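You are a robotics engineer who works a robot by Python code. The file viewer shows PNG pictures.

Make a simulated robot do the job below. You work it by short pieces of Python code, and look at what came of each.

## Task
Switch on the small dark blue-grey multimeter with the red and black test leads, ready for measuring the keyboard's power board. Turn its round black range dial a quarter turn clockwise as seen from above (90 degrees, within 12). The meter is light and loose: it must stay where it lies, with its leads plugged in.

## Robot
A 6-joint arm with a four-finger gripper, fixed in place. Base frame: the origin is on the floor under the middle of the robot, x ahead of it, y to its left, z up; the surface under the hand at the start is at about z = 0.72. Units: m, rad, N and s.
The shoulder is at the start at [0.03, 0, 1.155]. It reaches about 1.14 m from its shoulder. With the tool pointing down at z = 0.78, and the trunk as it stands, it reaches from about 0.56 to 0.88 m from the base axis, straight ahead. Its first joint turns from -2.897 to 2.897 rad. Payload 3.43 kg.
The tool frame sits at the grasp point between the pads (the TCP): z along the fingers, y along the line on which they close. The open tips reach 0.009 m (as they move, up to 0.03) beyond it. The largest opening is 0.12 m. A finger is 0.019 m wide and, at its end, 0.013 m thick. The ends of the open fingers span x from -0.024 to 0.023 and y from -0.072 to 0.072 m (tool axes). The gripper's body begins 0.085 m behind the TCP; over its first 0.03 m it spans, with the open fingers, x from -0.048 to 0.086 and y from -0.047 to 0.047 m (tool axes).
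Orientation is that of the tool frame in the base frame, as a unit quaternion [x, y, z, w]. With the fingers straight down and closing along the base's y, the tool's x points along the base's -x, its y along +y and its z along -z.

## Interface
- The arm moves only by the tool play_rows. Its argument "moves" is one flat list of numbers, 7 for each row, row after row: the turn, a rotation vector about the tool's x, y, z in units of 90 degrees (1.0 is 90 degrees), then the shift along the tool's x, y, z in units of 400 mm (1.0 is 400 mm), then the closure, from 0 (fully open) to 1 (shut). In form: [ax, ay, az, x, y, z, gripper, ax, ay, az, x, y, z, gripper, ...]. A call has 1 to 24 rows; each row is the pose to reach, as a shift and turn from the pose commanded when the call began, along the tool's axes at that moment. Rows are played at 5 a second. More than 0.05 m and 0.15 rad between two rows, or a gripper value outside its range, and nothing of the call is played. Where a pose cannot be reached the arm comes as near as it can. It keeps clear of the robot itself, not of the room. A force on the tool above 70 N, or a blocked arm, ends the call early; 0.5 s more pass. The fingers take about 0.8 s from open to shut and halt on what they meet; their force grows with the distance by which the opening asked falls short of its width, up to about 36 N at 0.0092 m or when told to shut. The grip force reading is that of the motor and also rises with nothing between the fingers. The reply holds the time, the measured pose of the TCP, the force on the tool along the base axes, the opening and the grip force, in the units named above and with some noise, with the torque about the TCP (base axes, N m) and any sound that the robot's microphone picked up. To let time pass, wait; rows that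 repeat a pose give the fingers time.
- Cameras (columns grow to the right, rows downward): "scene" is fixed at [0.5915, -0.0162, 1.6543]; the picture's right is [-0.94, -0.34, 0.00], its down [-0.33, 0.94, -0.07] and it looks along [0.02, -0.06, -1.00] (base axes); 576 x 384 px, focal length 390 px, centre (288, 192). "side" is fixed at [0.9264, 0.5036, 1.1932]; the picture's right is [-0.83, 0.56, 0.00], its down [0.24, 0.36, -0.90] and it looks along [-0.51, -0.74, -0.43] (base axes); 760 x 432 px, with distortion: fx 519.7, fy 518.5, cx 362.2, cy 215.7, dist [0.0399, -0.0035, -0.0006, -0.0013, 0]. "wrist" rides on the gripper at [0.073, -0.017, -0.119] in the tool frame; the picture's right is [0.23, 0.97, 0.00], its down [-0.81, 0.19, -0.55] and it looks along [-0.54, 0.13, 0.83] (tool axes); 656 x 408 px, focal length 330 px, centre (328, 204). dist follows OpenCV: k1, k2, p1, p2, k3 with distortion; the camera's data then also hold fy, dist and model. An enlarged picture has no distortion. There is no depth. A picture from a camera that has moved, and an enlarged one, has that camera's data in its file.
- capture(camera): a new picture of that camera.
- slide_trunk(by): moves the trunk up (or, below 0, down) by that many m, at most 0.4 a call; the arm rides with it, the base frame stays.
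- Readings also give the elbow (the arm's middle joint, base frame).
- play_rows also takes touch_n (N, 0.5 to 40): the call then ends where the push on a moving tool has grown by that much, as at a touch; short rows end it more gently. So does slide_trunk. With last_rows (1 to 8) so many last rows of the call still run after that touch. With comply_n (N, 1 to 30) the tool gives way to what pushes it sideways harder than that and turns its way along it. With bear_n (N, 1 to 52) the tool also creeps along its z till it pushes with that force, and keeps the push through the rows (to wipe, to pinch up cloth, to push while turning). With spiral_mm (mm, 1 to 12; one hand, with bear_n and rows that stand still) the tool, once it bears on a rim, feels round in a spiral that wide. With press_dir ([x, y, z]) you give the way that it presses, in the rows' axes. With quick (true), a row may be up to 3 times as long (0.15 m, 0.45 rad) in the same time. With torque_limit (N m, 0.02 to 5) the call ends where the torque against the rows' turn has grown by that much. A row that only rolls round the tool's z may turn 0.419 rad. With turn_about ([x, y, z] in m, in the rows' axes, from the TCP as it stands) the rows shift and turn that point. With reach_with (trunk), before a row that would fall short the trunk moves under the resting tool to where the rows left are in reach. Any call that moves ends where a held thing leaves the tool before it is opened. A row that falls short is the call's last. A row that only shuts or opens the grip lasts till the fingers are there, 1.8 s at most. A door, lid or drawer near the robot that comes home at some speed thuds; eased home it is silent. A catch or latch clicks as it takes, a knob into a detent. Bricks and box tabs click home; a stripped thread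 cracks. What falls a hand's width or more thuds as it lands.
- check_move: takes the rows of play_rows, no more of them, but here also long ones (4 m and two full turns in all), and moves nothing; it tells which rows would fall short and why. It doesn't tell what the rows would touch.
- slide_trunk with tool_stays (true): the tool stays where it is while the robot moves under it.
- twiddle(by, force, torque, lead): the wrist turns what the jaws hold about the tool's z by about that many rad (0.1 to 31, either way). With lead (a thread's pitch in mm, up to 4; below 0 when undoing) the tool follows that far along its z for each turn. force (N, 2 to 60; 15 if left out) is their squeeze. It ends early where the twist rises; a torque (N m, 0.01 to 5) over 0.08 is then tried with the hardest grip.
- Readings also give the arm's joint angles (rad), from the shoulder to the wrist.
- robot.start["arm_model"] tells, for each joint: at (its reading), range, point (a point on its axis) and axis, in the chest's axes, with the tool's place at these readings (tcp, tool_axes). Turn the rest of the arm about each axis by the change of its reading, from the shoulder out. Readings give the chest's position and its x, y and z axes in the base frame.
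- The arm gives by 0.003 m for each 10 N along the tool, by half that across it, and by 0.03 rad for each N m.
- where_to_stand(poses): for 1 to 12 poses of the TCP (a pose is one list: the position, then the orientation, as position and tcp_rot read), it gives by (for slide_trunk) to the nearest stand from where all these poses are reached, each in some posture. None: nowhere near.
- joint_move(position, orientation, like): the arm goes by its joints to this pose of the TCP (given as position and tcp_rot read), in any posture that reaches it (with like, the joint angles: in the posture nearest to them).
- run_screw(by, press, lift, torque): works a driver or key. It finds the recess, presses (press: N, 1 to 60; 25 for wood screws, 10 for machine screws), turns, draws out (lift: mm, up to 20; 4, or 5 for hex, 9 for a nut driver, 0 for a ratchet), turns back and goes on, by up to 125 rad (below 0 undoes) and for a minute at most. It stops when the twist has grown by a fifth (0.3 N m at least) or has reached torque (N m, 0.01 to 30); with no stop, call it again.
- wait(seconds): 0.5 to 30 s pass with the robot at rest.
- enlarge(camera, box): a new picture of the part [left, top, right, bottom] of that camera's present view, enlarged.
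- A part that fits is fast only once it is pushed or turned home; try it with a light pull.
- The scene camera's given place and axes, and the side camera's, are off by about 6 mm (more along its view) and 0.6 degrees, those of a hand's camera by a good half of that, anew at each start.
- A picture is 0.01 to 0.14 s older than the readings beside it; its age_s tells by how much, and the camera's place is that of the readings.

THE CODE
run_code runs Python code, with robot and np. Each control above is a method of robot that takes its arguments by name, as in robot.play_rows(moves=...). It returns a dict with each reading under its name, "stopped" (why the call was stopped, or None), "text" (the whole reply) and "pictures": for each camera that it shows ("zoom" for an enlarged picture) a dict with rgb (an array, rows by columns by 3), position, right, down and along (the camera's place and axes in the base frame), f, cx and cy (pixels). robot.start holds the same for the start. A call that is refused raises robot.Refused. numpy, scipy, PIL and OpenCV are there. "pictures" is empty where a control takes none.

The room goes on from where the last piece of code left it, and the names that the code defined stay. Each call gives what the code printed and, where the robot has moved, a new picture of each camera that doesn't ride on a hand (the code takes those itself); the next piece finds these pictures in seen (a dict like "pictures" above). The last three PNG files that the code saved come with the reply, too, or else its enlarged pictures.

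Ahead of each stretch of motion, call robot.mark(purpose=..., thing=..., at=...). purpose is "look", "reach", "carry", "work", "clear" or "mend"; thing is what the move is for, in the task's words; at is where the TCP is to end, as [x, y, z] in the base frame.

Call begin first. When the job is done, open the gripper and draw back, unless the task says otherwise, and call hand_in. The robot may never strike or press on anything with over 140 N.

Request:
begin()

```text
The code runs in /workdir/runs/start0.
clock: 0.0
position: [0.581, -0.3081, 1.0848]
tcp_rot: [0.0, 1.0, 0.0, -0.001]
ft_force: [-0.3, -0.2, -1.0]
ft_torque: [0.0, 0.01, 0.02]
finger_gap: 0.1197
gripper_force: 0.0
joint angles: [0.51, 0.489, 0.0, 2.094, 0.0, 1.569, -0.51]
elbow: [0.2006, -0.0946, 1.5229]
trunk travel left (down, up): [-0.142, 0.398]
chest position: [0.0036, -0.0015, 1.1532]
chest axes: [[1.0, -0.0002, -0.0028], [0.0002, 1.0, 0.0008], [0.0028, -0.0008, 1.0]]
at 0 s; pictures: scene, side
```

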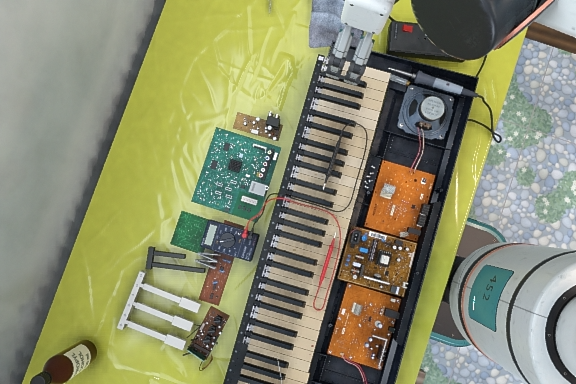

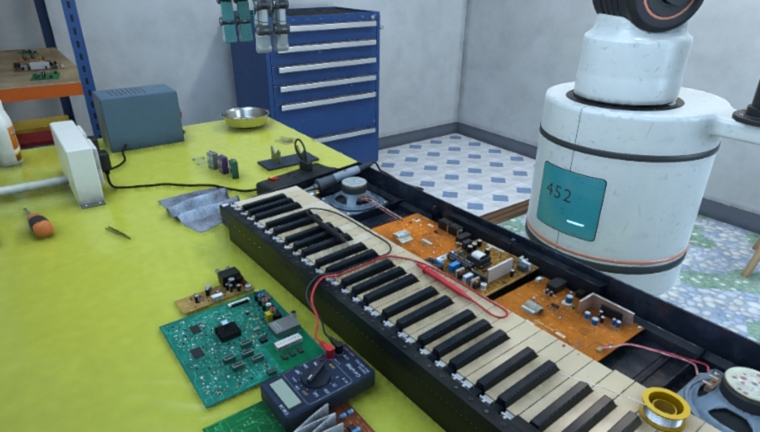

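```python
from PIL import Image
print(robot.start.keys())
print(robot.start['arm_model'])
a=robot.enlarge(camera='scene',box=[185,205,281,275])
b=robot.enlarge(camera='side',box=[250,325,390,432])
for n,r in (('a',a),('b',b)):
    p=r['pictures']['zoom']; print({k:v for k,v in p.items() if k!='rgb'}, p['rgb'].shape)
    Image.fromarray(p['rgb']).save(n+'.png')
c=robot.capture(camera='wrist'); p=c['pictures']['wrist']; Image.fromarray(p['rgb']).save('c.png'); print({k:v for k,v in p.items() if k!='rgb'})
```

```text
dict_keys(['stopped', 'text', 'clock', 'position', 'tcp_rot', 'ft_force', 'ft_torque', 'finger_gap', 'gripper_force', 'joint angles', 'elbow', 'trunk travel left (down, up)', 'chest position', 'chest axes', 'pictures', 'arm_model'])
{'at': [0.51051, 0.48939, 0.0, 2.0944, 0.00087, 1.56923, -0.51033], 'range': [[-2.86234, 2.86234], [-0.90757, 1.46608], [0.0, 0.0], [0.48869, 2.9147], [-2.86234, 2.86234], [-2.00713, 2.00713], [-3.00197, 3.00197]], 'point': [[0.0272, 0.0008, -0.1742], [0.0267, 0.0009, 0.0008], [0.0776, -0.0276, 0.1111], [0.1963, -0.0943, 0.3685], [0.487, -0.257, 0.1775], [0.5742, -0.3058, 0.1778], [0.5745, -0.3059, 0.1128]], 'axis': [[0.0028, -0.0008, -1.0], [0.0, 0.0, 0.0], [0.0, 0.0, 0.0], [0.0, 0.0, 0.0], [0.8725, -0.4886, 0.0029], [0.4886, 0.8725, 0.0015], [0.0047, -0.0009, -1.0]], 'slides': [False, False, False, False, False, False, False], 'tcp': [0.5754, -0.306, -0.0652], 'tool_axes': [[-1.0, 0.0002, -0.0047], [0.0002, 1.0, -0.0009], [0.0047, -0.0009, -1.0]]}
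{'position': array([ 0.5915, -0.0162,  1.6543]), 'right': array([-0.942 , -0.3357,  0.    ]), 'down': array([-0.3349,  0.9399, -0.0662]), 'along': array([ 0.0222, -0.0624, -0.9978]), 'f': 2141.4, 'cx': 589.7, 'cy': -71.3, 'age_s': 0.054} (384, 576, 3)
{'position': array([0.9264, 0.5036, 1.1932]), 'right': array([-0.8255,  0.5644,  0.    ]), 'down': array([ 0.2442,  0.3572, -0.9015]), 'along': array([-0.5088, -0.7442, -0.4327]), 'f': 2122.3, 'cx': 551.3, 'cy': -445.8, 'age_s': 0.077} (434, 760, 3)
{'position': array([ 0.5082, -0.3243,  1.2041]), 'right': array([-0.2293,  0.9733,  0.0014]), 'down': array([0.8115, 0.1904, 0.5524]), 'along': array([ 0.5374,  0.1278, -0.8335]), 'f': 329.5, 'cx': 328.0, 'cy': 204.0, 'age_s': 0.026}
at 0 s; pictures: a.png, b.png, c.png
```

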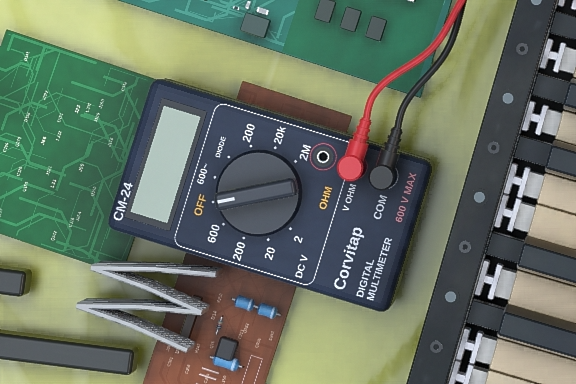

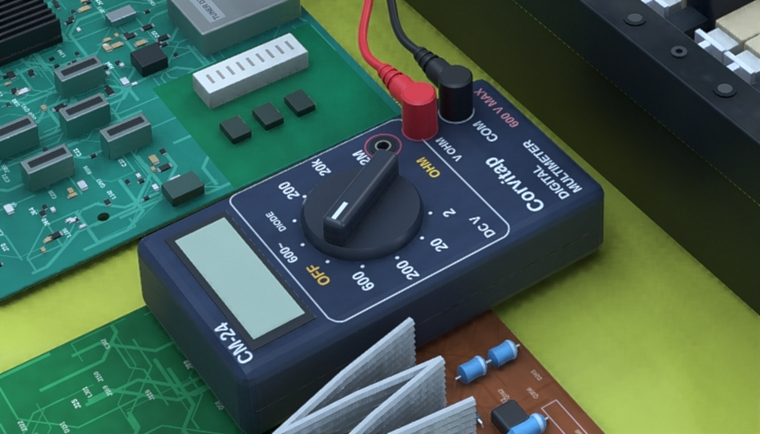

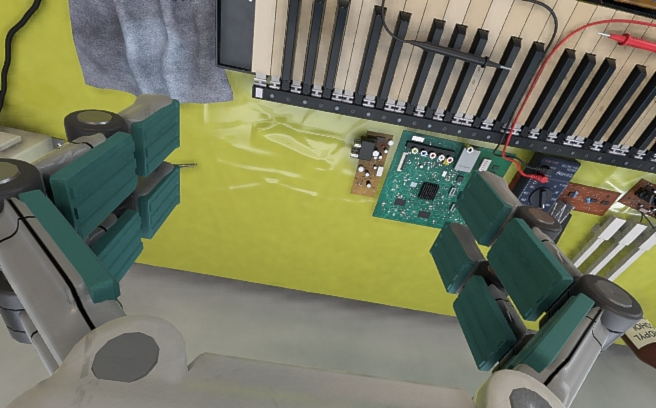

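```python
A0=a['pictures']['zoom'];B0=b['pictures']['zoom'];C0=c['pictures']['wrist']
def Z(cam,box,name):
    p=robot.enlarge(camera=cam,box=box)['pictures']['zoom']; Image.fromarray(p['rgb']).save(name+'.png'); print(name,{k:v for k,v in p.items() if k!='rgb'}, p['rgb'].shape); return p
A1=Z('scene',[205,222,259,258],'a')
B1=Z('side',[280,340,360,400],'b')
C1=Z('wrist',[495,145,605,225],'c')
```

```text
a {'position': array([ 0.5915, -0.0162,  1.6543]), 'right': array([-0.942 , -0.3357,  0.    ]), 'down': array([-0.3349,  0.9399, -0.0662]), 'along': array([ 0.0222, -0.0624, -0.9978]), 'f': 4163.7, 'cx': 885.3, 'cy': -320.0, 'age_s': 0.054} (384, 576, 3)
b {'position': array([0.9264, 0.5036, 1.1932]), 'right': array([-0.8255,  0.5644,  0.    ]), 'down': array([ 0.2442,  0.3572, -0.9015]), 'along': array([-0.5088, -0.7442, -0.4327]), 'f': 3779.2, 'cx': 685.4, 'cy': -903.4, 'age_s': 0.077} (434, 760, 3)
c {'position': array([ 0.5082, -0.3243,  1.2041]), 'right': array([-0.2293,  0.9733,  0.0014]), 'down': array([0.8115, 0.1904, 0.5524]), 'along': array([ 0.5374,  0.1278, -0.8335]), 'f': 1680.3, 'cx': -804.2, 'cy': 300.9, 'age_s': 0.026} (408, 656, 3)
at 0 s; pictures: a.png, b.png, c.png
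```

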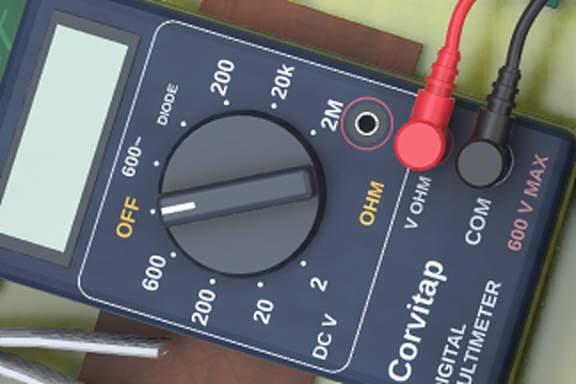

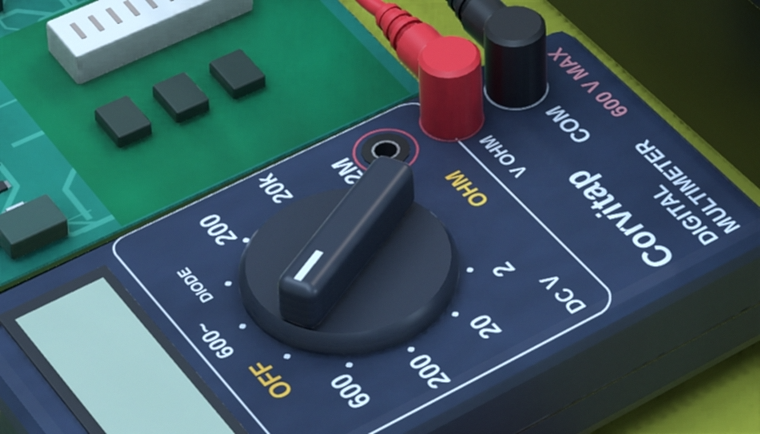

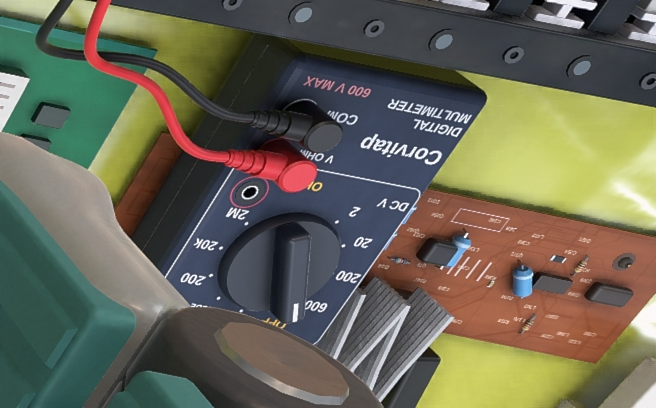

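```python
np.set_printoptions(precision=4,suppress=True)
def ray(p,uv):
    d=np.array(p['along'])+np.array(p['right'])*(uv[0]-p['cx'])/p['f']+np.array(p['down'])*(uv[1]-p['cy'])/p['f']
    return np.array(p['position']),d/np.linalg.norm(d)
def tri(obs):
    M=np.zeros((3,3));v=np.zeros(3);R=[]
    for p,uv in obs:
        o,d=ray(p,uv);P=np.eye(3)-np.outer(d,d);M+=P;v+=P@o;R.append((o,P))
    x=np.linalg.solve(M,v)
    return x,[round(float(np.linalg.norm(P@(x-o)))*1000,1) for o,P in R]
def onz(p,uv,z):
    o,d=ray(p,uv);return o+d*(z-o[2])/d[2]
def proj(p,x):
    r=np.array(x)-p['position'];z=r@p['along'];return np.array([p['cx']+p['f']*(r@p['right'])/z,p['cy']+p['f']*(r@p['down'])/z])
F={'jack':((367,123),(385,149),(250,191)),'mark':((178,209),(308,265),(295,313)),'red':((420,146),(450,54),(297,177)),'blk':((481,163),(516,25),(323,137)),'d2':((304,263),(470,270),(338,223)),'d20':((261,284),(456,314),(343,246)),'d200':((226,103),(246,240),(216,271))}
for k,(u,v,w) in F.items():
    print(k,tri([(A1,u),(B1,v),(C1,w)]),'AB',tri([(A1,u),(B1,v)])[0],'BC',tri([(B1,v),(C1,w)])[0],'AC',tri([(A1,u),(C1,w)])[0])
for z in (0.76,):
    e1=onz(A1,(160,211),z);e2=onz(A1,(316,182),z);print(e1,e2,np.linalg.norm(e1-e2),np.degrees(np.arctan2(*(e1-e2)[[1,0]])))
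    print(onz(A1,(243,192),z))
```

```text
jack (array([0.6847, 0.0556, 0.75  ]), [0.4, 1.8, 1.5]) AB [0.684  0.0558 0.7498] BC [0.6847 0.0559 0.75  ] AC [0.6854 0.055  0.7504]
mark (array([0.7157, 0.0848, 0.7625]), [0.4, 1.9, 2.3]) AB [0.7146 0.0853 0.7624] BC [0.7159 0.0848 0.7625] AC [0.7166 0.0844 0.7624]
red (array([0.6713, 0.0552, 0.7639]), [0.3, 2.0, 2.0]) AB [0.6703 0.0555 0.7637] BC [0.6714 0.0555 0.7639] AC [0.6721 0.0546 0.7642]
blk (array([0.6577, 0.0547, 0.7637]), [0.7, 2.1, 1.8]) AB [0.6567 0.0547 0.7631] BC [0.6578 0.0553 0.7637] AC [0.6584 0.0537 0.7647]
d2 (array([0.6879, 0.0886, 0.7503]), [0.8, 1.9, 2.1]) AB [0.6867 0.0886 0.7493] BC [0.6884 0.0893 0.7504] AC [0.6883 0.0874 0.7518]
d20 (array([0.6951, 0.0958, 0.75  ]), [0.6, 2.0, 2.3]) AB [0.6939 0.0959 0.7494] BC [0.6955 0.0963 0.7502] AC [0.6957 0.0948 0.751 ]
d200 (array([0.7145, 0.0618, 0.7498]), [0.7, 1.4, 0.7]) AB [0.7142 0.062  0.7498] BC [0.7142 0.062  0.7497] AC [0.7152 0.0615 0.7498]
[0.7191 0.0868 0.76  ] [0.6899 0.0699 0.76  ] 0.03380902669521495 30.10272455606684
[0.7038 0.0771 0.76  ]
at 0 s; pictures: none, as the robot has not moved
```

```python
from scipy.spatial.transform import Rotation as Rot
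print('ribbon tip',tri([(A0,(216,272)),(B0,(412,319))]), tri([(A0,(216,272)),(C1,(366,277))]))
print('ribbon 2',tri([(A0,(208,309)),(B0,(441,357))]))
S=robot.start['pictures']
print('red lead', tri([(S['scene'],(270,199)),(S['side'],(316,280))]))
def Rdown(deg):
    t=np.radians(deg);x=np.array([np.cos(t),np.sin(t),0]);z=np.array([0,0,-1.]);return Rot.from_matrix(np.c_[x,np.cross(z,x),z])
def rows(p0,R0,poses):
    out=[]
    for p,R,g in poses:
        out+=list((R0.inv()*R).as_rotvec()/(np.pi/2))+list(R0.inv().apply(np.array(p)-p0)/0.4)+[float(g)]
    return [float(v) for v in out]
p0=np.array(robot.start['position']);R0=Rot.from_quat(robot.start['tcp_rot'])
hover=np.array([0.7045,0.077,0.83]);Rg=Rdown(210)
N=20;P=[]
c1=p0+(hover-p0)*np.array([.4,.4,.2]);c2=hover+np.array([0,0,.13])
for i in range(1,N+1):
    t=i/N;s=t*t*(3-2*t)
    p=(1-s)**3*p0+3*(1-s)**2*s*c1+3*(1-s)*s*s*c2+s**3*hover
    P.append((p,R0*Rot.from_rotvec((R0.inv()*Rg).as_rotvec()*s),0.82*s))
print(np.array([q[0] for q in P]));print(np.linalg.norm(np.diff([p0]+[q[0] for q in P],axis=0),axis=1))
print(robot.check_move(moves=rows(p0,R0,P+[([.7045,.077,.78],Rg,.82),([.7045,.077,.78],Rdown(165),.82),([.7045,.077,.78],Rdown(120),.82)]))['text'])
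```

```text
ribbon tip (array([0.7104, 0.1168, 0.7449]), [1.1, 1.1]) (array([0.7107, 0.1171, 0.7418]), [1.1, 1.1])
ribbon 2 (array([0.7093, 0.1322, 0.7432]), [0.1, 0.1])
red lead (array([ 0.6384, -0.0395,  0.8013]), [4.7, 4.7])
[[ 0.5821 -0.3047  1.0837]
 [ 0.5852 -0.295   1.0805]
 [ 0.5903 -0.2792  1.0753]
 [ 0.5971 -0.2579  1.0681]
 [ 0.6056 -0.2314  1.0591]
 [ 0.6155 -0.2006  1.0482]
 [ 0.6264 -0.1664  1.0355]
 [ 0.638  -0.1302  1.021 ]
 [ 0.6498 -0.0935  1.0048]
 [ 0.6613 -0.0578  0.987 ]
 [ 0.6719 -0.0247  0.9679]
 [ 0.6813  0.0045  0.9479]
 [ 0.6891  0.0289  0.9273]
 [ 0.6951  0.0478  0.9067]
 [ 0.6994  0.0613  0.887 ]
 [ 0.7022  0.0698  0.8688]
 [ 0.7037  0.0745  0.8531]
 [ 0.7043  0.0765  0.8408]
 [ 0.7045  0.077   0.8328]
 [ 0.7045  0.077   0.83  ]]
[0.0037 0.0107 0.0173 0.0235 0.0292 0.0341 0.0381 0.0407 0.0419 0.0415
 0.0397 0.0367 0.0328 0.0286 0.0243 0.0203 0.0164 0.0125 0.008  0.0028]
every row is in reach
at 0 s; pictures: scene, side
```

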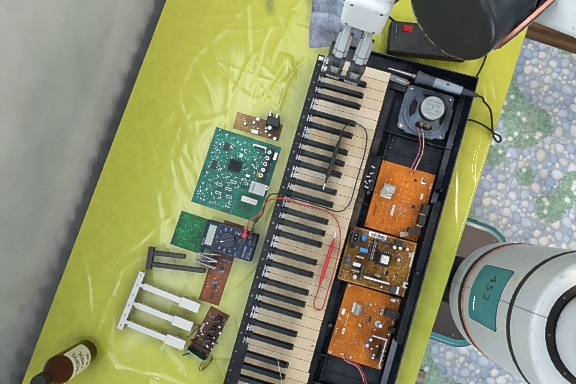

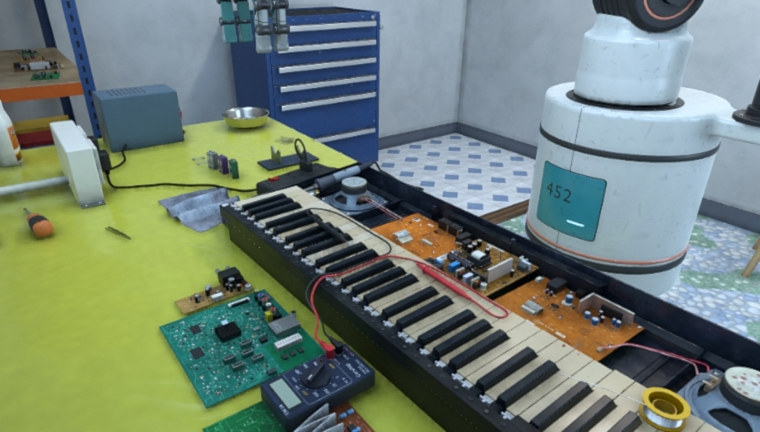

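```python
hover=np.array([0.7045,0.077,0.82])
P=[];c1=p0+(hover-p0)*np.array([.4,.4,.2]);c2=hover+np.array([0,0,.13])
for i in range(1,N+1):
    t=i/N;s=t*t*(3-2*t)
    p=(1-s)**3*p0+3*(1-s)**2*s*c1+3*(1-s)*s*s*c2+s**3*hover
    P.append((p,R0*Rot.from_rotvec((R0.inv()*Rg).as_rotvec()*s),0.82*s))
robot.mark(purpose='reach',thing='range dial of the multimeter',at=list(map(float,hover)))
r=robot.play_rows(moves=rows(p0,R0,P));print(r['text'])
W2=robot.capture(camera='wrist')['pictures']['wrist'];Image.fromarray(W2['rgb']).save('a.png')
B2=Z('side',[250,280,400,410],'b')
print(proj(W2,[.7045,.077,.76]))
```

```text
clock: 5.0
position: [0.704, 0.0784, 0.8207]
tcp_rot: [-0.259, 0.966, -0.001, 0.0]
ft_force: [0.2, 0.2, 0.0]
ft_torque: [0.01, 0.02, 0.0]
finger_gap: 0.0211
gripper_force: 0.0
joint angles: [-0.115, 1.0, 0.0, 2.517, -0.002, 1.566, -0.408]
elbow: [0.3785, 0.0401, 1.3799]
joints allow a turn about the tool's z of: [3.316, -2.443]
trunk travel left (down, up): [-0.142, 0.398]
chest position: [0.004, 0.0013, 1.1551]
chest axes: [[1.0, 0.0, -0.0038], [0.0, 1.0, -0.0009], [0.0038, 0.0009, 1.0]]
b {'position': array([0.9264, 0.5036, 1.1932]), 'right': array([-0.8255,  0.5644,  0.    ]), 'down': array([ 0.2442,  0.3572, -0.9015]), 'along': array([-0.5088, -0.7442, -0.4327]), 'f': 1741.9, 'cx': 504.0, 'cy': -215.5, 'age_s': 0.102} (434, 760, 3)
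[324.9968 138.0352]
at 5 s; pictures: scene, side, a.png, b.png
```

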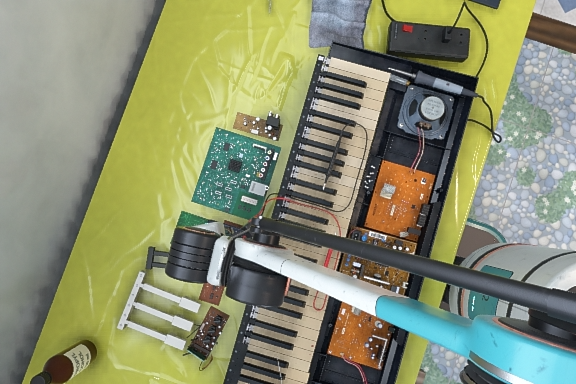

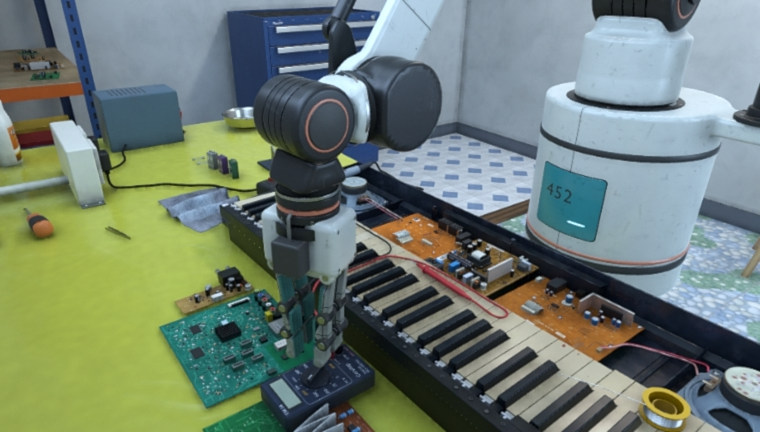

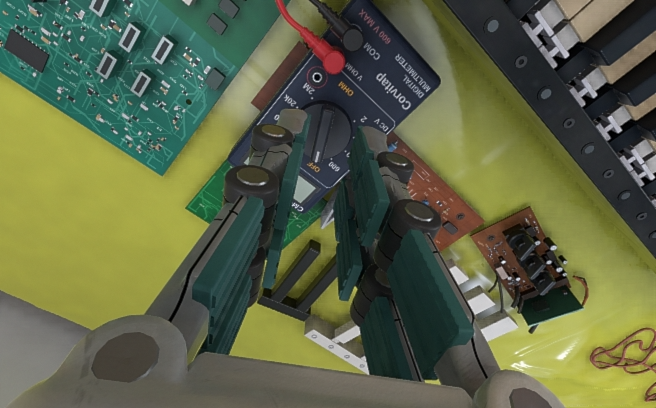

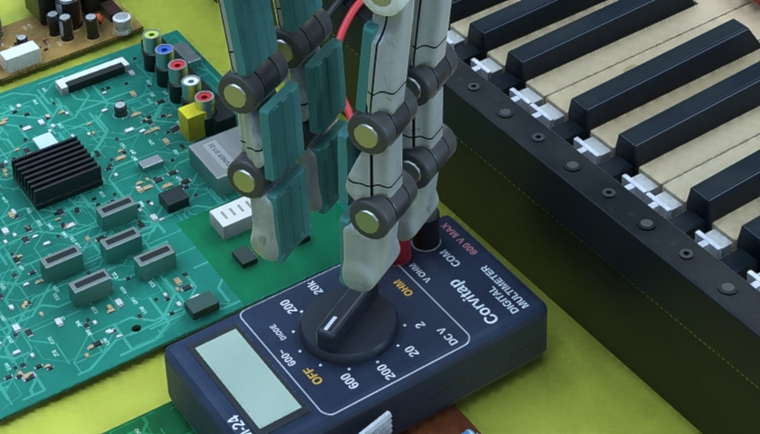

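```python
r1=r
W3=Z('wrist',[265,65,405,185],'a')
B3=Z('side',[270,320,370,400],'b')
W4=Z('wrist',[260,100,400,220],'c')
```

```text
a {'position': array([0.6488, 0.0277, 0.9414]), 'right': array([-0.6865,  0.7272, -0.0035]), 'down': array([0.6043, 0.5732, 0.5535]), 'along': array([ 0.4045,  0.3778, -0.8329]), 'f': 1120.2, 'cx': 304.2, 'cy': 472.6, 'age_s': 0.018} (408, 656, 3)
b {'position': array([0.9264, 0.5036, 1.1932]), 'right': array([-0.8255,  0.5644,  0.    ]), 'down': array([ 0.2442,  0.3572, -0.9015]), 'along': array([-0.5088, -0.7442, -0.4327]), 'f': 2833.4, 'cx': 608.9, 'cy': -568.7, 'age_s': 0.102} (434, 760, 3)
c {'position': array([0.6488, 0.0277, 0.9414]), 'right': array([-0.6865,  0.7272, -0.0035]), 'down': array([0.6043, 0.5732, 0.5535]), 'along': array([ 0.4045,  0.3778, -0.8329]), 'f': 1120.2, 'cx': 321.2, 'cy': 353.6, 'age_s': 0.018} (408, 656, 3)
at 5 s; pictures: a.png, b.png, c.png
```

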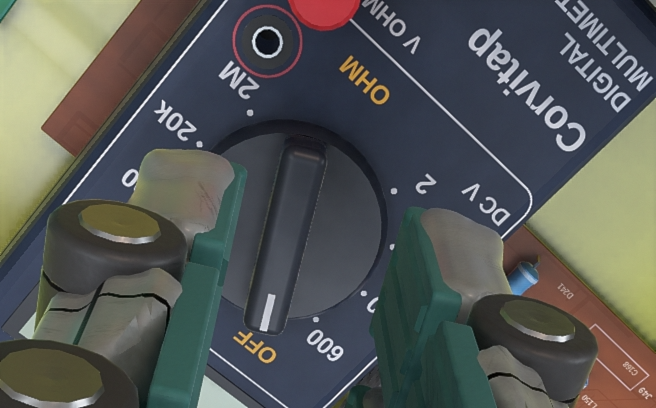

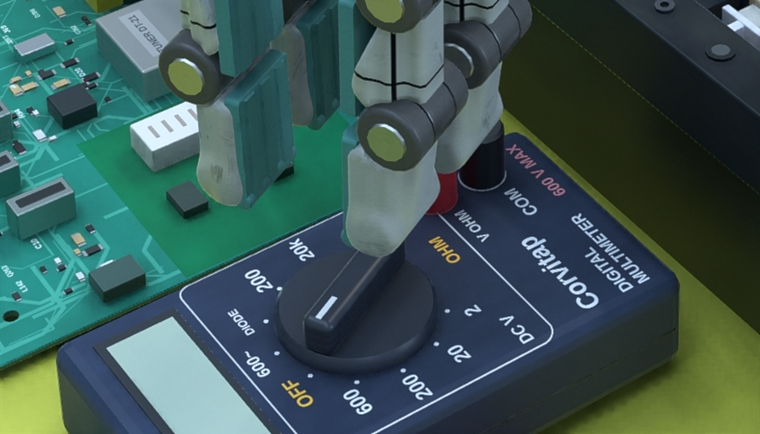

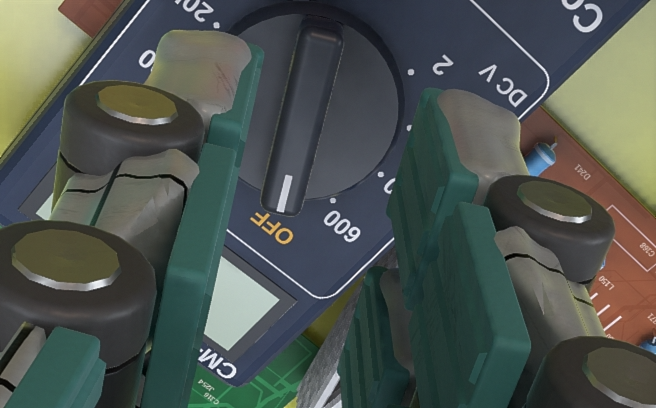

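```python
p1=np.array(r1['position']);R1=Rot.from_quat(r1['tcp_rot'])
T=lambda x:R1.inv().apply(np.array(x)-p1)
G={'jack':(267,41),'mark':(268,312),'d2':(394,190),'d20':(392,246)}
for k,uv in G.items():
    u,v,w=F[k]
    print(k,tri([(A1,u),(B1,v),(C1,w),(W3,uv)]),'W+B',tri([(B1,v),(W3,uv)]),'W+C',tri([(C1,w),(W3,uv)]))
def circ(P):
    P=np.array(P)[:,:2];s=np.linalg.lstsq(np.c_[2*P,np.ones(len(P))],(P**2).sum(1),rcond=None)[0];return s[:2],np.sqrt(s[2]+s[:2]@s[:2])
dW=[(394,190),(392,246),(362,293),(316,319),(250,113),(199,144)]
dA=[(304,263),(261,284),(213,281),(173,255),(314,132),(274,106),(226,103),(183,124),(156,163),(153,211)]
dB=[(470,270),(456,314),(411,349),(349,365),(246,240),(228,283),(242,326),(287,356)]
for n,p,d in (('W',W3,dW),('A',A1,dA),('B',B1,dB)):
    for z in (.748,.75,.752):
        Q=[onz(p,u,z) for u in d];cc,rr=circ(Q);print(n,z,cc,round(rr,5),[round(float(np.degrees(np.arctan2(q[1]-cc[1],q[0]-cc[0]))),1) for q in Q])
# bar top
for z in (.7615,.7625,.7635):
    e1=onz(W3,(265,331),z);e2=onz(W3,(305,152),z);print('bar',z,(e1+e2)/2,np.linalg.norm(e1-e2),np.degrees(np.arctan2(*(e1-e2)[[1,0]])))
# pads
for uv,y in (((247,168),-.01055),((408,208),.01055)):
    o,d=ray(W3,uv);o=T(o);d=R1.inv().apply(d)
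    print('pad by x',o+d*(.023-o[0])/d[0],'by y',o+d*(y-o[1])/d[1])
for z in (.015,.02,.025,.03):
    print(z,[proj(B3,p1+R1.apply([x,y,z])) for x,y in ((-.024,-.0105),(-.005,-.0105),(-.024,.0105),(.004,-.0105))])
```

```text
jack (array([0.6845, 0.0545, 0.7498]), [0.9, 2.3, 1.6, 2.4]) W+B (array([0.6833, 0.0532, 0.7477]), [1.7, 1.7]) W+C (array([0.6839, 0.0513, 0.7547]), [0.4, 0.4])
mark (array([0.7156, 0.0837, 0.762 ]), [1.2, 2.4, 2.2, 2.4]) W+B (array([0.7145, 0.0826, 0.7606]), [1.9, 1.9]) W+C (array([0.7148, 0.0797, 0.7669]), [0.9, 0.9])
d2 (array([0.6878, 0.0876, 0.7498]), [0.6, 2.3, 2.4, 2.4]) W+B (array([0.6866, 0.0866, 0.7477]), [1.7, 1.7]) W+C (array([0.6869, 0.0829, 0.7566]), [0.7, 0.7])
d20 (array([0.6951, 0.0948, 0.7496]), [0.7, 2.5, 2.3, 2.3]) W+B (array([0.6939, 0.094 , 0.7478]), [1.9, 1.9]) W+C (array([0.6943, 0.0902, 0.7557]), [0.7, 0.7])
W 0.748 [0.7056 0.0754] 0.02021 [149.9, 119.8, 89.0, 60.0, -120.2, -90.1]
W 0.75 [0.705 0.075] 0.02 [149.9, 119.8, 89.0, 60.0, -120.2, -90.1]
W 0.752 [0.7044 0.0745] 0.01979 [149.9, 119.8, 89.0, 60.0, -120.2, -90.1]
A 0.748 [0.7051 0.0786] 0.01996 [151.1, 121.2, 90.9, 60.9, -119.3, -89.3, -58.9, -28.8, 0.7, 30.6]
A 0.75 [0.7049 0.0784] 0.01992 [151.1, 121.2, 90.9, 60.9, -119.3, -89.3, -58.9, -28.8, 0.7, 30.6]
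A 0.752 [0.7046 0.0782] 0.01987 [151.1, 121.2, 90.9, 60.9, -119.3, -89.3, -58.9, -28.8, 0.7, 30.6]
B 0.748 [0.7025 0.0779] 0.0199 [150.0, 120.3, 90.1, 60.1, -59.8, -30.0, -0.1, 30.0]
B 0.75 [0.7035 0.0798] 0.01981 [150.0, 120.3, 90.1, 60.1, -59.8, -30.0, -0.1, 30.0]
B 0.752 [0.7045 0.0817] 0.01972 [150.0, 120.3, 90.1, 60.1, -59.8, -30.0, -0.1, 30.0]
bar 0.7615 [0.7049 0.075  0.7615] 0.032909111577285835 30.885913928690247
bar 0.7625 [0.7045 0.0748 0.7625] 0.03272618155184242 30.885913928690144
bar 0.7635 [0.7042 0.0745 0.7635] 0.03254325152639881 30.885913928690247
pad by x [ 0.023  -0.0128  0.0284] by y [-0.0084 -0.0106  0.1215]
pad by x [0.023  0.0097 0.0273] by y [0.0214 0.0106 0.0319]
0.015 [array([237.5478, 164.2776]), array([286.1213, 110.125 ]), array([325.7778, 194.3032]), array([308.264 ,  85.4391])]
0.02 [array([238.8904, 183.4092]), array([287.2535, 128.9598]), array([326.8071, 213.5931]), array([309.3034, 104.1352])]
0.025 [array([240.223 , 202.3992]), array([288.3776, 147.6588]), array([327.8286, 232.7382]), array([310.3354, 122.698 ])]
0.03 [array([241.5458, 221.2492]), array([289.4936, 166.2235]), array([328.8424, 251.7401]), array([311.36  , 141.1291])]
at 5 s; pictures: none, as the robot has not moved
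```

```python
from scipy.optimize import least_squares
def adj(p,e,Rt=None):
    dR=Rot.from_rotvec(e[3:] if Rt is None else Rt.apply(e[3:]));q=dict(p)
    q['position']=p['position']+(e[:3] if Rt is None else Rt.apply(e[:3]))
    for k in('right','down','along'):q[k]=dR.apply(p[k])
    return q
angW=[150,120,90,60,-120,-90];angA=[150,120,90,60,-120,-90,-60,-30,0,30];angB=[150,120,90,60,-60,-30,0,30]
dC=[(338,223),(343,246),(216,271),(223,246)];angC=[150,120,-60,-90]
def res(v):
    eA,eB,eW=v[0:6],v[6:12],v[12:18];c=v[18:21];rad,th=v[21:23];X=v[23:35].reshape(4,3);tz=v[35]
    a_,b_,c_,w_=adj(A1,eA),adj(B1,eB),adj(C1,eW,R0),adj(W3,eW,R1);b3=adj(B3,eB)
    o=[]
    for p,d,an in((a_,dA,angA),(b_,dB,angB),(c_,dC,angC),(w_,dW,angW)):
        for uv,t in zip(d,an):
            t=np.radians(t)+th;o+=list((proj(p,c+rad*np.array([np.cos(t),np.sin(t),0]))-uv)/1.5)
    for x,k in zip(X,('jack','mark','red','blk')):
        for p,uv in zip((a_,b_,c_),F[k]):o+=list((proj(p,x)-uv)/1.5)
        if k in G:o+=list((proj(w_,x)-G[k])/1.5)
    o+=list((proj(w_,p1+R1.apply([.0225,-.01055,tz]))-(248,167))/4)+list((proj(w_,p1+R1.apply([.0225,.01055,tz]))-(407,206))/4)
    o+=list((proj(b3,p1+R1.apply([-.0235,-.01055,tz]))-(249,210))/5)+list((proj(b3,p1+R1.apply([-.0235,.01055,tz]))-(341,242))/5)
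    o+=list(eA[:3]/.004)+list(eA[3:]/.006)+list(eB[:3]/.004)+list(eB[3:]/.006)+list(eW[:3]/.002)+list(eW[3:]/.0035)
    return np.array(o)
v0=np.r_[np.zeros(18),.7045,.077,.75,.02,0,.6847,.0556,.75,.7157,.0848,.7625,.6713,.0552,.7639,.6577,.0547,.7637,.028]
s=least_squares(res,v0,x_scale=.001);sd=np.sqrt(np.diag(np.linalg.inv(s.jac.T@s.jac)))
print(s.cost,s.x[:18].reshape(3,6),s.x[18:23],sd[18:23],s.x[23:35].reshape(4,3),s.x[35],sd[35],sep='\n')
fit=s.x
```

```text
19.538343266153134
[[ 0.0008 -0.0005 -0.0027  0.0006  0.0009 -0.0078]
 [-0.0011 -0.004  -0.0009 -0.0028  0.0003  0.0026]
 [-0.0021  0.002  -0.0009  0.0022  0.0006 -0.0053]]
[0.7048 0.077  0.7535 0.0197 0.0022]
[0.0004 0.0004 0.0023 0.0001 0.004 ]
[[0.6847 0.0541 0.7536]
 [0.7153 0.0831 0.7658]
 [0.6713 0.0537 0.7674]
 [0.6579 0.0532 0.7671]]
0.02314918914782621
0.002346669236751838
at 5 s; pictures: none, as the robot has not moved
```

```python
goal=np.array([.7048,.077,.784])
robot.mark(purpose='reach',thing='range dial of the multimeter',at=list(map(float,goal)))
n=8;P=[(p1+(goal-p1)*((i/n)**2*(3-2*i/n)),Rg,.82) for i in range(1,n+1)]
r2=robot.play_rows(moves=rows(p1,Rg,P),touch_n=3);print(r2['text'])
W5=Z('wrist',[265,85,405,225],'a')
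B5=Z('side',[270,325,370,405],'b')
```

```text
clock: 7.1
position: [0.7054, 0.0754, 0.7853]
tcp_rot: [-0.259, 0.966, -0.001, 0.0]
ft_force: [-0.3, -0.1, 0.5]
ft_torque: [0.03, -0.01, 0.01]
finger_gap: 0.0211
gripper_force: 0.1
joint angles: [-0.112, 1.073, 0.0, 2.566, -0.002, 1.566, -0.412]
elbow: [0.3955, 0.041, 1.3524]
joints allow a turn about the tool's z of: [3.316, -2.443]
trunk travel left (down, up): [-0.142, 0.398]
chest position: [0.0044, 0.0014, 1.1551]
chest axes: [[1.0, 0.0, -0.004], [0.0, 1.0, -0.001], [0.004, 0.001, 1.0]]
a {'position': array([0.6497, 0.0254, 0.9046]), 'right': array([-0.6869,  0.7267, -0.0026]), 'down': array([0.6045, 0.5735, 0.5529]), 'along': array([ 0.4032,  0.3782, -0.8333]), 'f': 960.2, 'cx': 307.6, 'cy': 346.8, 'age_s': 0.042} (408, 656, 3)
b {'position': array([0.9264, 0.5036, 1.1932]), 'right': array([-0.8255,  0.5644,  0.    ]), 'down': array([ 0.2442,  0.3572, -0.9015]), 'along': array([-0.5088, -0.7442, -0.4327]), 'f': 2833.4, 'cx': 608.9, 'cy': -595.6, 'age_s': 0.093} (434, 760, 3)
at 7 s; pictures: scene, side, a.png, b.png
```

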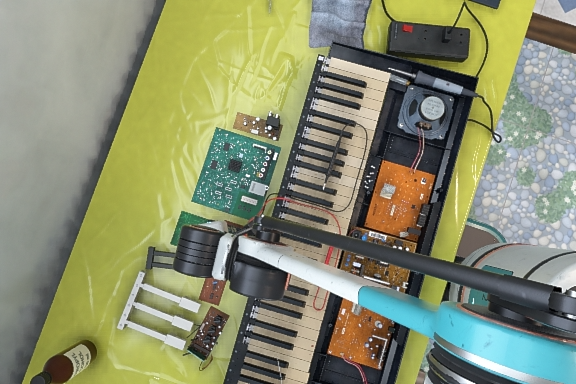

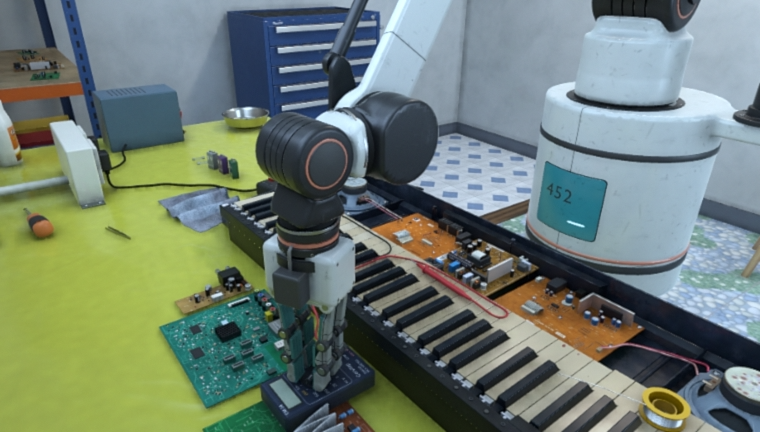

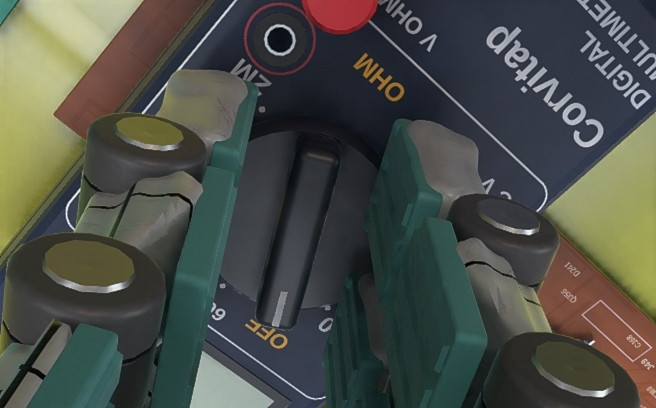

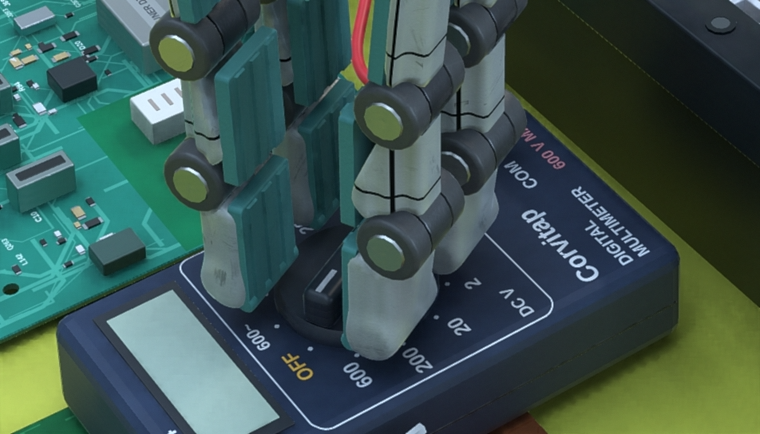

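```python
p2=np.array(r2['position']);R2=Rot.from_quat(r2['tcp_rot'])
for p,R,w in((p0,R0,C1),(p1,R1,W3),(p2,R2,W5)):print(R.inv().apply(w['position']-p))
for i in range(3):
    q=robot.capture(camera='wrist');print(q['pictures']['wrist']['position'],q.get('position'))
off=np.array([.073,-.0165,-.1193])
t1=W3['position']-R1.apply(off);t2=W5['position']-R2.apply(off);print(t1,t2)
p1_read=p1.copy();p1=t1
def res2(v):
    o=list(res(v));eB,eW=v[6:12],v[12:18];c=v[18:21];rad,th=v[21:23];X=v[23:35].reshape(4,3);tz=v[35]
    w=adj(W5,eW,R2);b=adj(B5,eB)
    o+=list((proj(w,X[0])-(280,38))/1.5)+list((proj(w,X[1])-(280,307))/1.5)
    for uv,t in(((261,110),-120),((326,308),60),((223,285),0)):
        t=np.radians(t)+th;o+=list((proj(w,c+rad*np.array([np.cos(t),np.sin(t),0]))-uv)/1.5)
    o+=list((proj(b,t2+R2.apply([-.0235,-.01055,tz]))-(253,312))/5)+list((proj(b,t2+R2.apply([-.0235,.01055,tz]))-(342,344))/5)
    return np.array(o)
s=least_squares(res2,fit,x_scale=.001);sd=np.sqrt(np.diag(np.linalg.inv(s.jac.T@s.jac)));fit2=s.x
print(s.cost,s.x[:18].reshape(3,6),s.x[18:23],sd[18:23],s.x[23:35].reshape(4,3),s.x[35],sd[35],sep='\n')
print('dial centre in tool',R2.inv().apply(s.x[18:21]-t2),'mark',R2.inv().apply(s.x[26:29]-t2))
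print(np.round(s.fun,1))
```

```text
[ 0.073  -0.0162 -0.1192]
[ 0.0732 -0.0165 -0.1206]
[ 0.0733 -0.0157 -0.1192]
[0.6497 0.0254 0.9046] None
[0.6497 0.0254 0.9046] None
[0.6497 0.0254 0.9046] None
[0.7038 0.0783 0.822 ] [0.7047 0.076  0.7852]
24.01512091845065
[[ 0.0005 -0.0007 -0.0018  0.0006  0.0008 -0.008 ]
 [-0.0009 -0.0033 -0.0006 -0.0024 -0.0004  0.0025]
 [-0.0015  0.0022 -0.0006  0.0039 -0.001  -0.0059]]
[0.7049 0.0769 0.7525 0.0198 0.0022]
[0.0003 0.0003 0.0021 0.0001 0.0036]
[[0.6847 0.054  0.7526]
 [0.7153 0.083  0.7648]
 [0.6713 0.0536 0.7665]
 [0.6578 0.053  0.7662]]
0.02504259158065078
0.0021441798630339494
dial centre in tool [-0.0007  0.0008  0.0327] mark [-0.0127  0.0008  0.0204]
[-0.7  0.3 -0.7  0.3 -0.4  0.1  0.1 -0.5 -0.5  0.6  0.1  0.2  0.5 -0.1
  0.5 -0.1  0.5  0.3 -0.1  0.1  0.3 -0.3 -0.4 -0.   0.   0.1 -0.1 -0.2
 -0.1 -0.3 -0.1 -0.   0.2 -0.1 -0.2  0.1 -0.2 -1.3  0.9 -0.7 -2.6  2.5
 -0.6  1.  -0.9  0.5 -0.3  0.2  0.5 -0.4 -0.6 -0.2 -0.3 -0.2  0.   0.2
  0.5  0.2  0.6  0.1 -0.   0.2 -0.7  0.   0.3 -0.8  0.1  0.4  1.1 -0.8
 -0.8 -0.2 -0.2 -0.7 -0.2  0.3  1.1 -0.5  0.   0.3 -0.5 -0.   0.3 -0.5
  0.5  0.5 -0.8 -0.1  1.  -0.2  0.3 -0.4  0.1 -0.2 -0.5  0.1  0.1 -1.3
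 -0.2 -0.8 -0.1 -0.4 -0.1  0.4 -0.7  1.1 -0.3  1.1 -0.3 -1.7 -0.   0.2
  0.3  0.7  1.3 -0.6  1.5 -0.5  0.5  0.1  0.3  0.4 -0.3  0.3]
at 7 s; pictures: none, as the robot has not moved
```

```python
d=np.array([-.0006,.0008,.0012])
gp=t2+R2.apply(d)
robot.mark(purpose='reach',thing='range dial of the multimeter',at=list(map(float,gp)))
m=[0,0,0,*(d/.4),.87, 0,0,0,*(d/.4),.97]
r3=robot.play_rows(moves=[float(v) for v in m]);print(r3['text'])
W6=Z('wrist',[265,85,405,225],'a')
B6=Z('side',[270,325,370,405],'b')
```

```text
clock: 7.7
position: [0.7049, 0.0766, 0.784]
tcp_rot: [-0.259, 0.966, -0.002, 0.001]
ft_force: [0.1, -0.2, -0.3]
ft_torque: [0.01, -0.03, -0.02]
finger_gap: 0.0078
gripper_force: 15.8
joint angles: [-0.115, 1.077, 0.0, 2.566, -0.003, 1.566, -0.408]
elbow: [0.3922, 0.0453, 1.3512]
joints allow a turn about the tool's z of: [3.316, -2.443]
trunk travel left (down, up): [-0.142, 0.398]
chest position: [0.0043, 0.0014, 1.1551]
chest axes: [[1.0, 0.0, -0.004], [0.0, 1.0, -0.001], [0.004, 0.001, 1.0]]
a {'position': array([0.6498, 0.0275, 0.9031]), 'right': array([-0.6851,  0.7284, -0.003 ]), 'down': array([0.6069, 0.573 , 0.5509]), 'along': array([ 0.403 ,  0.3756, -0.8346]), 'f': 960.2, 'cx': 307.6, 'cy': 346.8, 'age_s': 0.016} (408, 656, 3)
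b {'position': array([0.9264, 0.5036, 1.1932]), 'right': array([-0.8255,  0.5644,  0.    ]), 'down': array([ 0.2442,  0.3572, -0.9015]), 'along': array([-0.5088, -0.7442, -0.4327]), 'f': 2833.4, 'cx': 608.9, 'cy': -595.6, 'age_s': 0.067} (434, 760, 3)
at 8 s; pictures: scene, side, a.png, b.png
```

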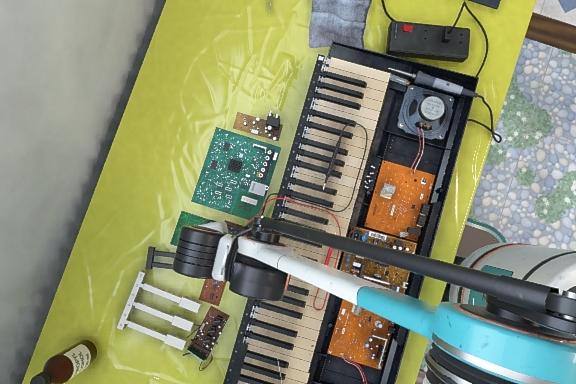

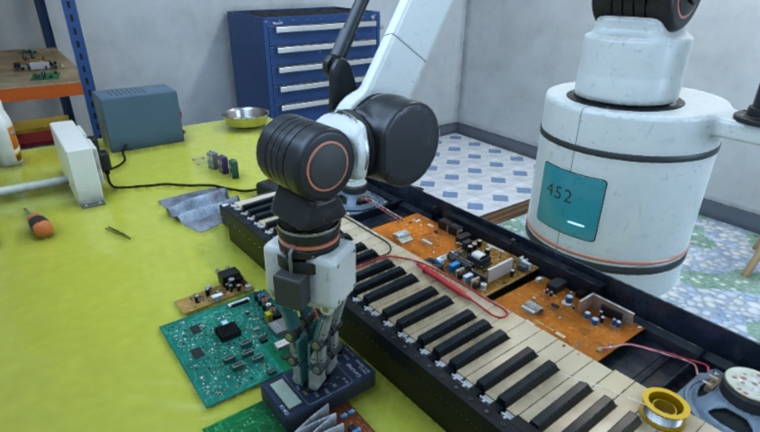

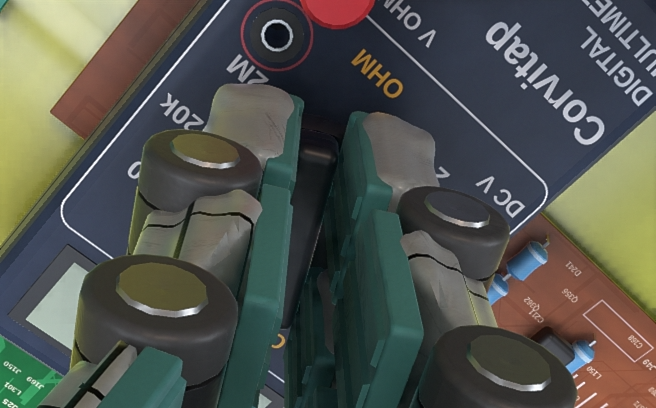

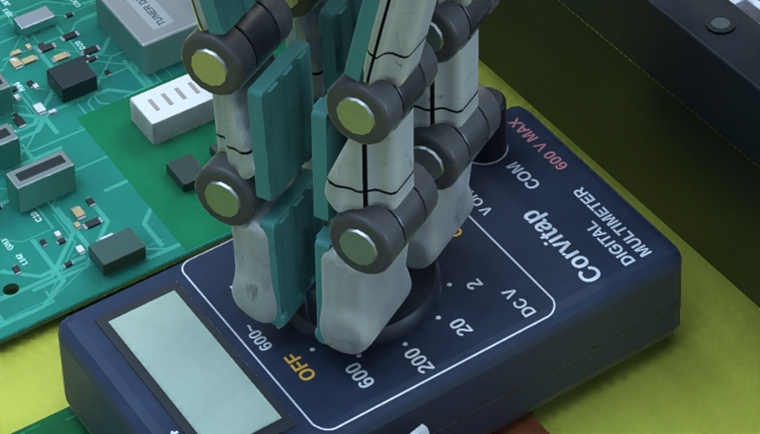

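```python
robot.mark(purpose='work',thing='range dial of the multimeter',at=[0.7049,0.0768,0.783])
m=[]
for deg in (0,0,0,2,7,14,21,27,30):m+=[0,0,deg/90,0,0,0,.97]
r4=robot.play_rows(moves=m,bear_n=8);print(r4['text'])
W7=Z('wrist',[235,65,435,245],'a')
B7=Z('side',[270,325,370,405],'b')
```

```text
clock: 9.9
position: [0.7049, 0.0763, 0.7837]
tcp_rot: [-0.001, 1.0, -0.003, 0.0]
ft_force: [0.5, -0.6, 9.4]
ft_torque: [0.03, 0.01, -0.02]
finger_gap: 0.0078
gripper_force: 15.9
joint angles: [-0.115, 1.08, 0.0, 2.564, -0.005, 1.569, 0.113]
elbow: [0.3924, 0.0403, 1.3512]
joints allow a turn about the tool's z of: [2.793, -2.967]
trunk travel left (down, up): [-0.142, 0.398]
chest position: [0.0027, 0.001, 1.1541]
chest axes: [[1.0, -0.0001, -0.0031], [0.0001, 1.0, -0.0008], [0.0031, 0.0008, 1.0]]
heard: click
a {'position': array([0.6312, 0.0615, 0.902 ]), 'right': array([-0.2304,  0.9731, -0.0034]), 'down': array([0.8116, 0.1942, 0.551 ]), 'along': array([ 0.5368,  0.1243, -0.8346]), 'f': 746.8, 'cx': 312.1, 'cy': 315.1, 'age_s': 0.037} (408, 656, 3)
b {'position': array([0.9264, 0.5036, 1.1932]), 'right': array([-0.8255,  0.5644,  0.    ]), 'down': array([ 0.2442,  0.3572, -0.9015]), 'along': array([-0.5088, -0.7442, -0.4327]), 'f': 2833.4, 'cx': 608.9, 'cy': -595.6, 'age_s': 0.088} (434, 760, 3)
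at 10 s; pictures: scene, side, a.png, b.png
```

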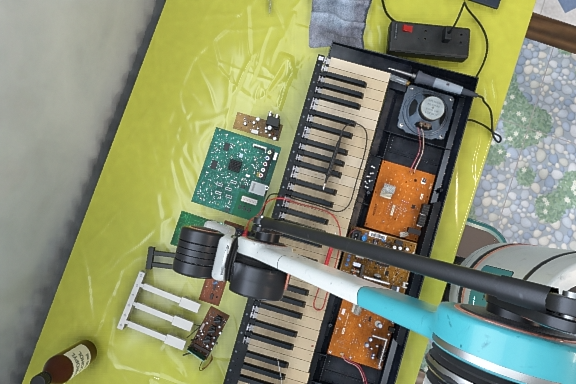

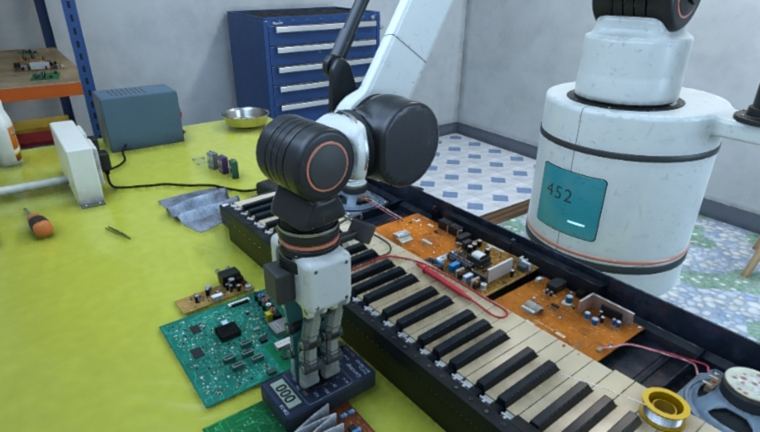

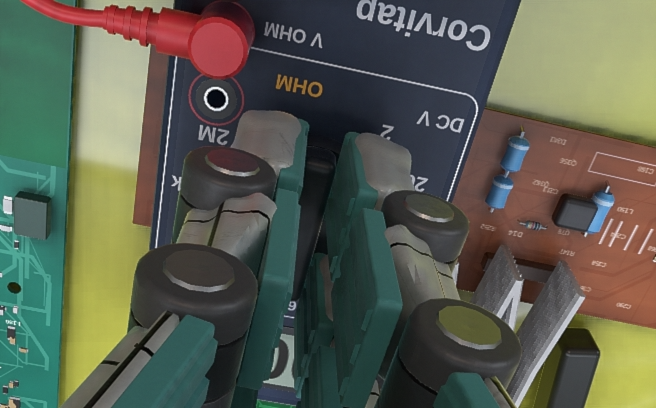

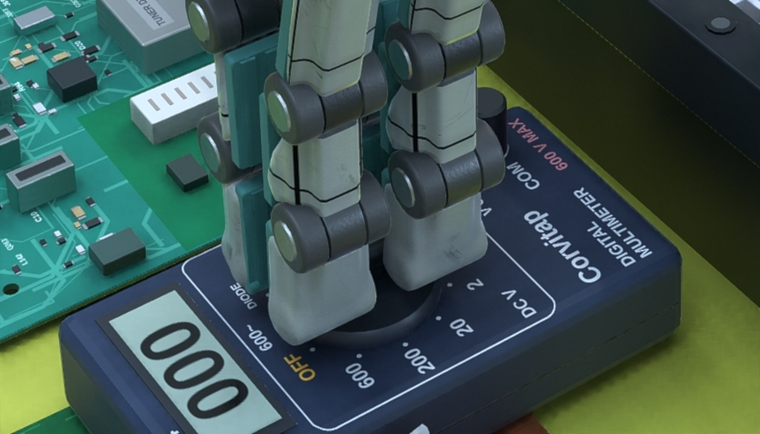

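```python
m=[]
for deg in (2,7,14,22,30,38,46,53,58,60):m+=[0,0,deg/90,0,0,0,.97]
r5=robot.play_rows(moves=m,bear_n=8);print(r5['text'])
W8=Z('wrist',[235,65,435,245],'a')
B8=Z('side',[270,325,370,405],'b')
```

```text
clock: 12.2
position: [0.705, 0.0763, 0.7837]
tcp_rot: [0.501, 0.866, -0.003, -0.002]
ft_force: [-1.9, -1.7, 7.2]
ft_torque: [-0.02, 0.0, 0.03]
finger_gap: 0.0078
gripper_force: 16.0
joint angles: [-0.113, 1.082, 0.0, 2.56, -0.002, 1.574, 1.161]
elbow: [0.3928, 0.0409, 1.3485]
joints allow a turn about the tool's z of: [1.745, -4.014]
trunk travel left (down, up): [-0.142, 0.398]
chest position: [0.0028, 0.0009, 1.1541]
chest axes: [[1.0, 0.0, -0.0032], [0.0, 1.0, -0.0008], [0.0032, 0.0008, 1.0]]
heard: click, click
a {'position': array([0.6533, 0.1332, 0.9028]), 'right': array([ 0.7269,  0.6867, -0.0067]), 'down': array([ 0.5757, -0.6039,  0.5511]), 'along': array([ 0.3744, -0.4045, -0.8344]), 'f': 746.8, 'cx': 312.1, 'cy': 315.1, 'age_s': 0.041} (408, 656, 3)
b {'position': array([0.9264, 0.5036, 1.1932]), 'right': array([-0.8255,  0.5644,  0.    ]), 'down': array([ 0.2442,  0.3572, -0.9015]), 'along': array([-0.5088, -0.7442, -0.4327]), 'f': 2833.4, 'cx': 608.9, 'cy': -595.6, 'age_s': 0.058} (434, 760, 3)
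at 12 s; pictures: scene, side, a.png, b.png
```

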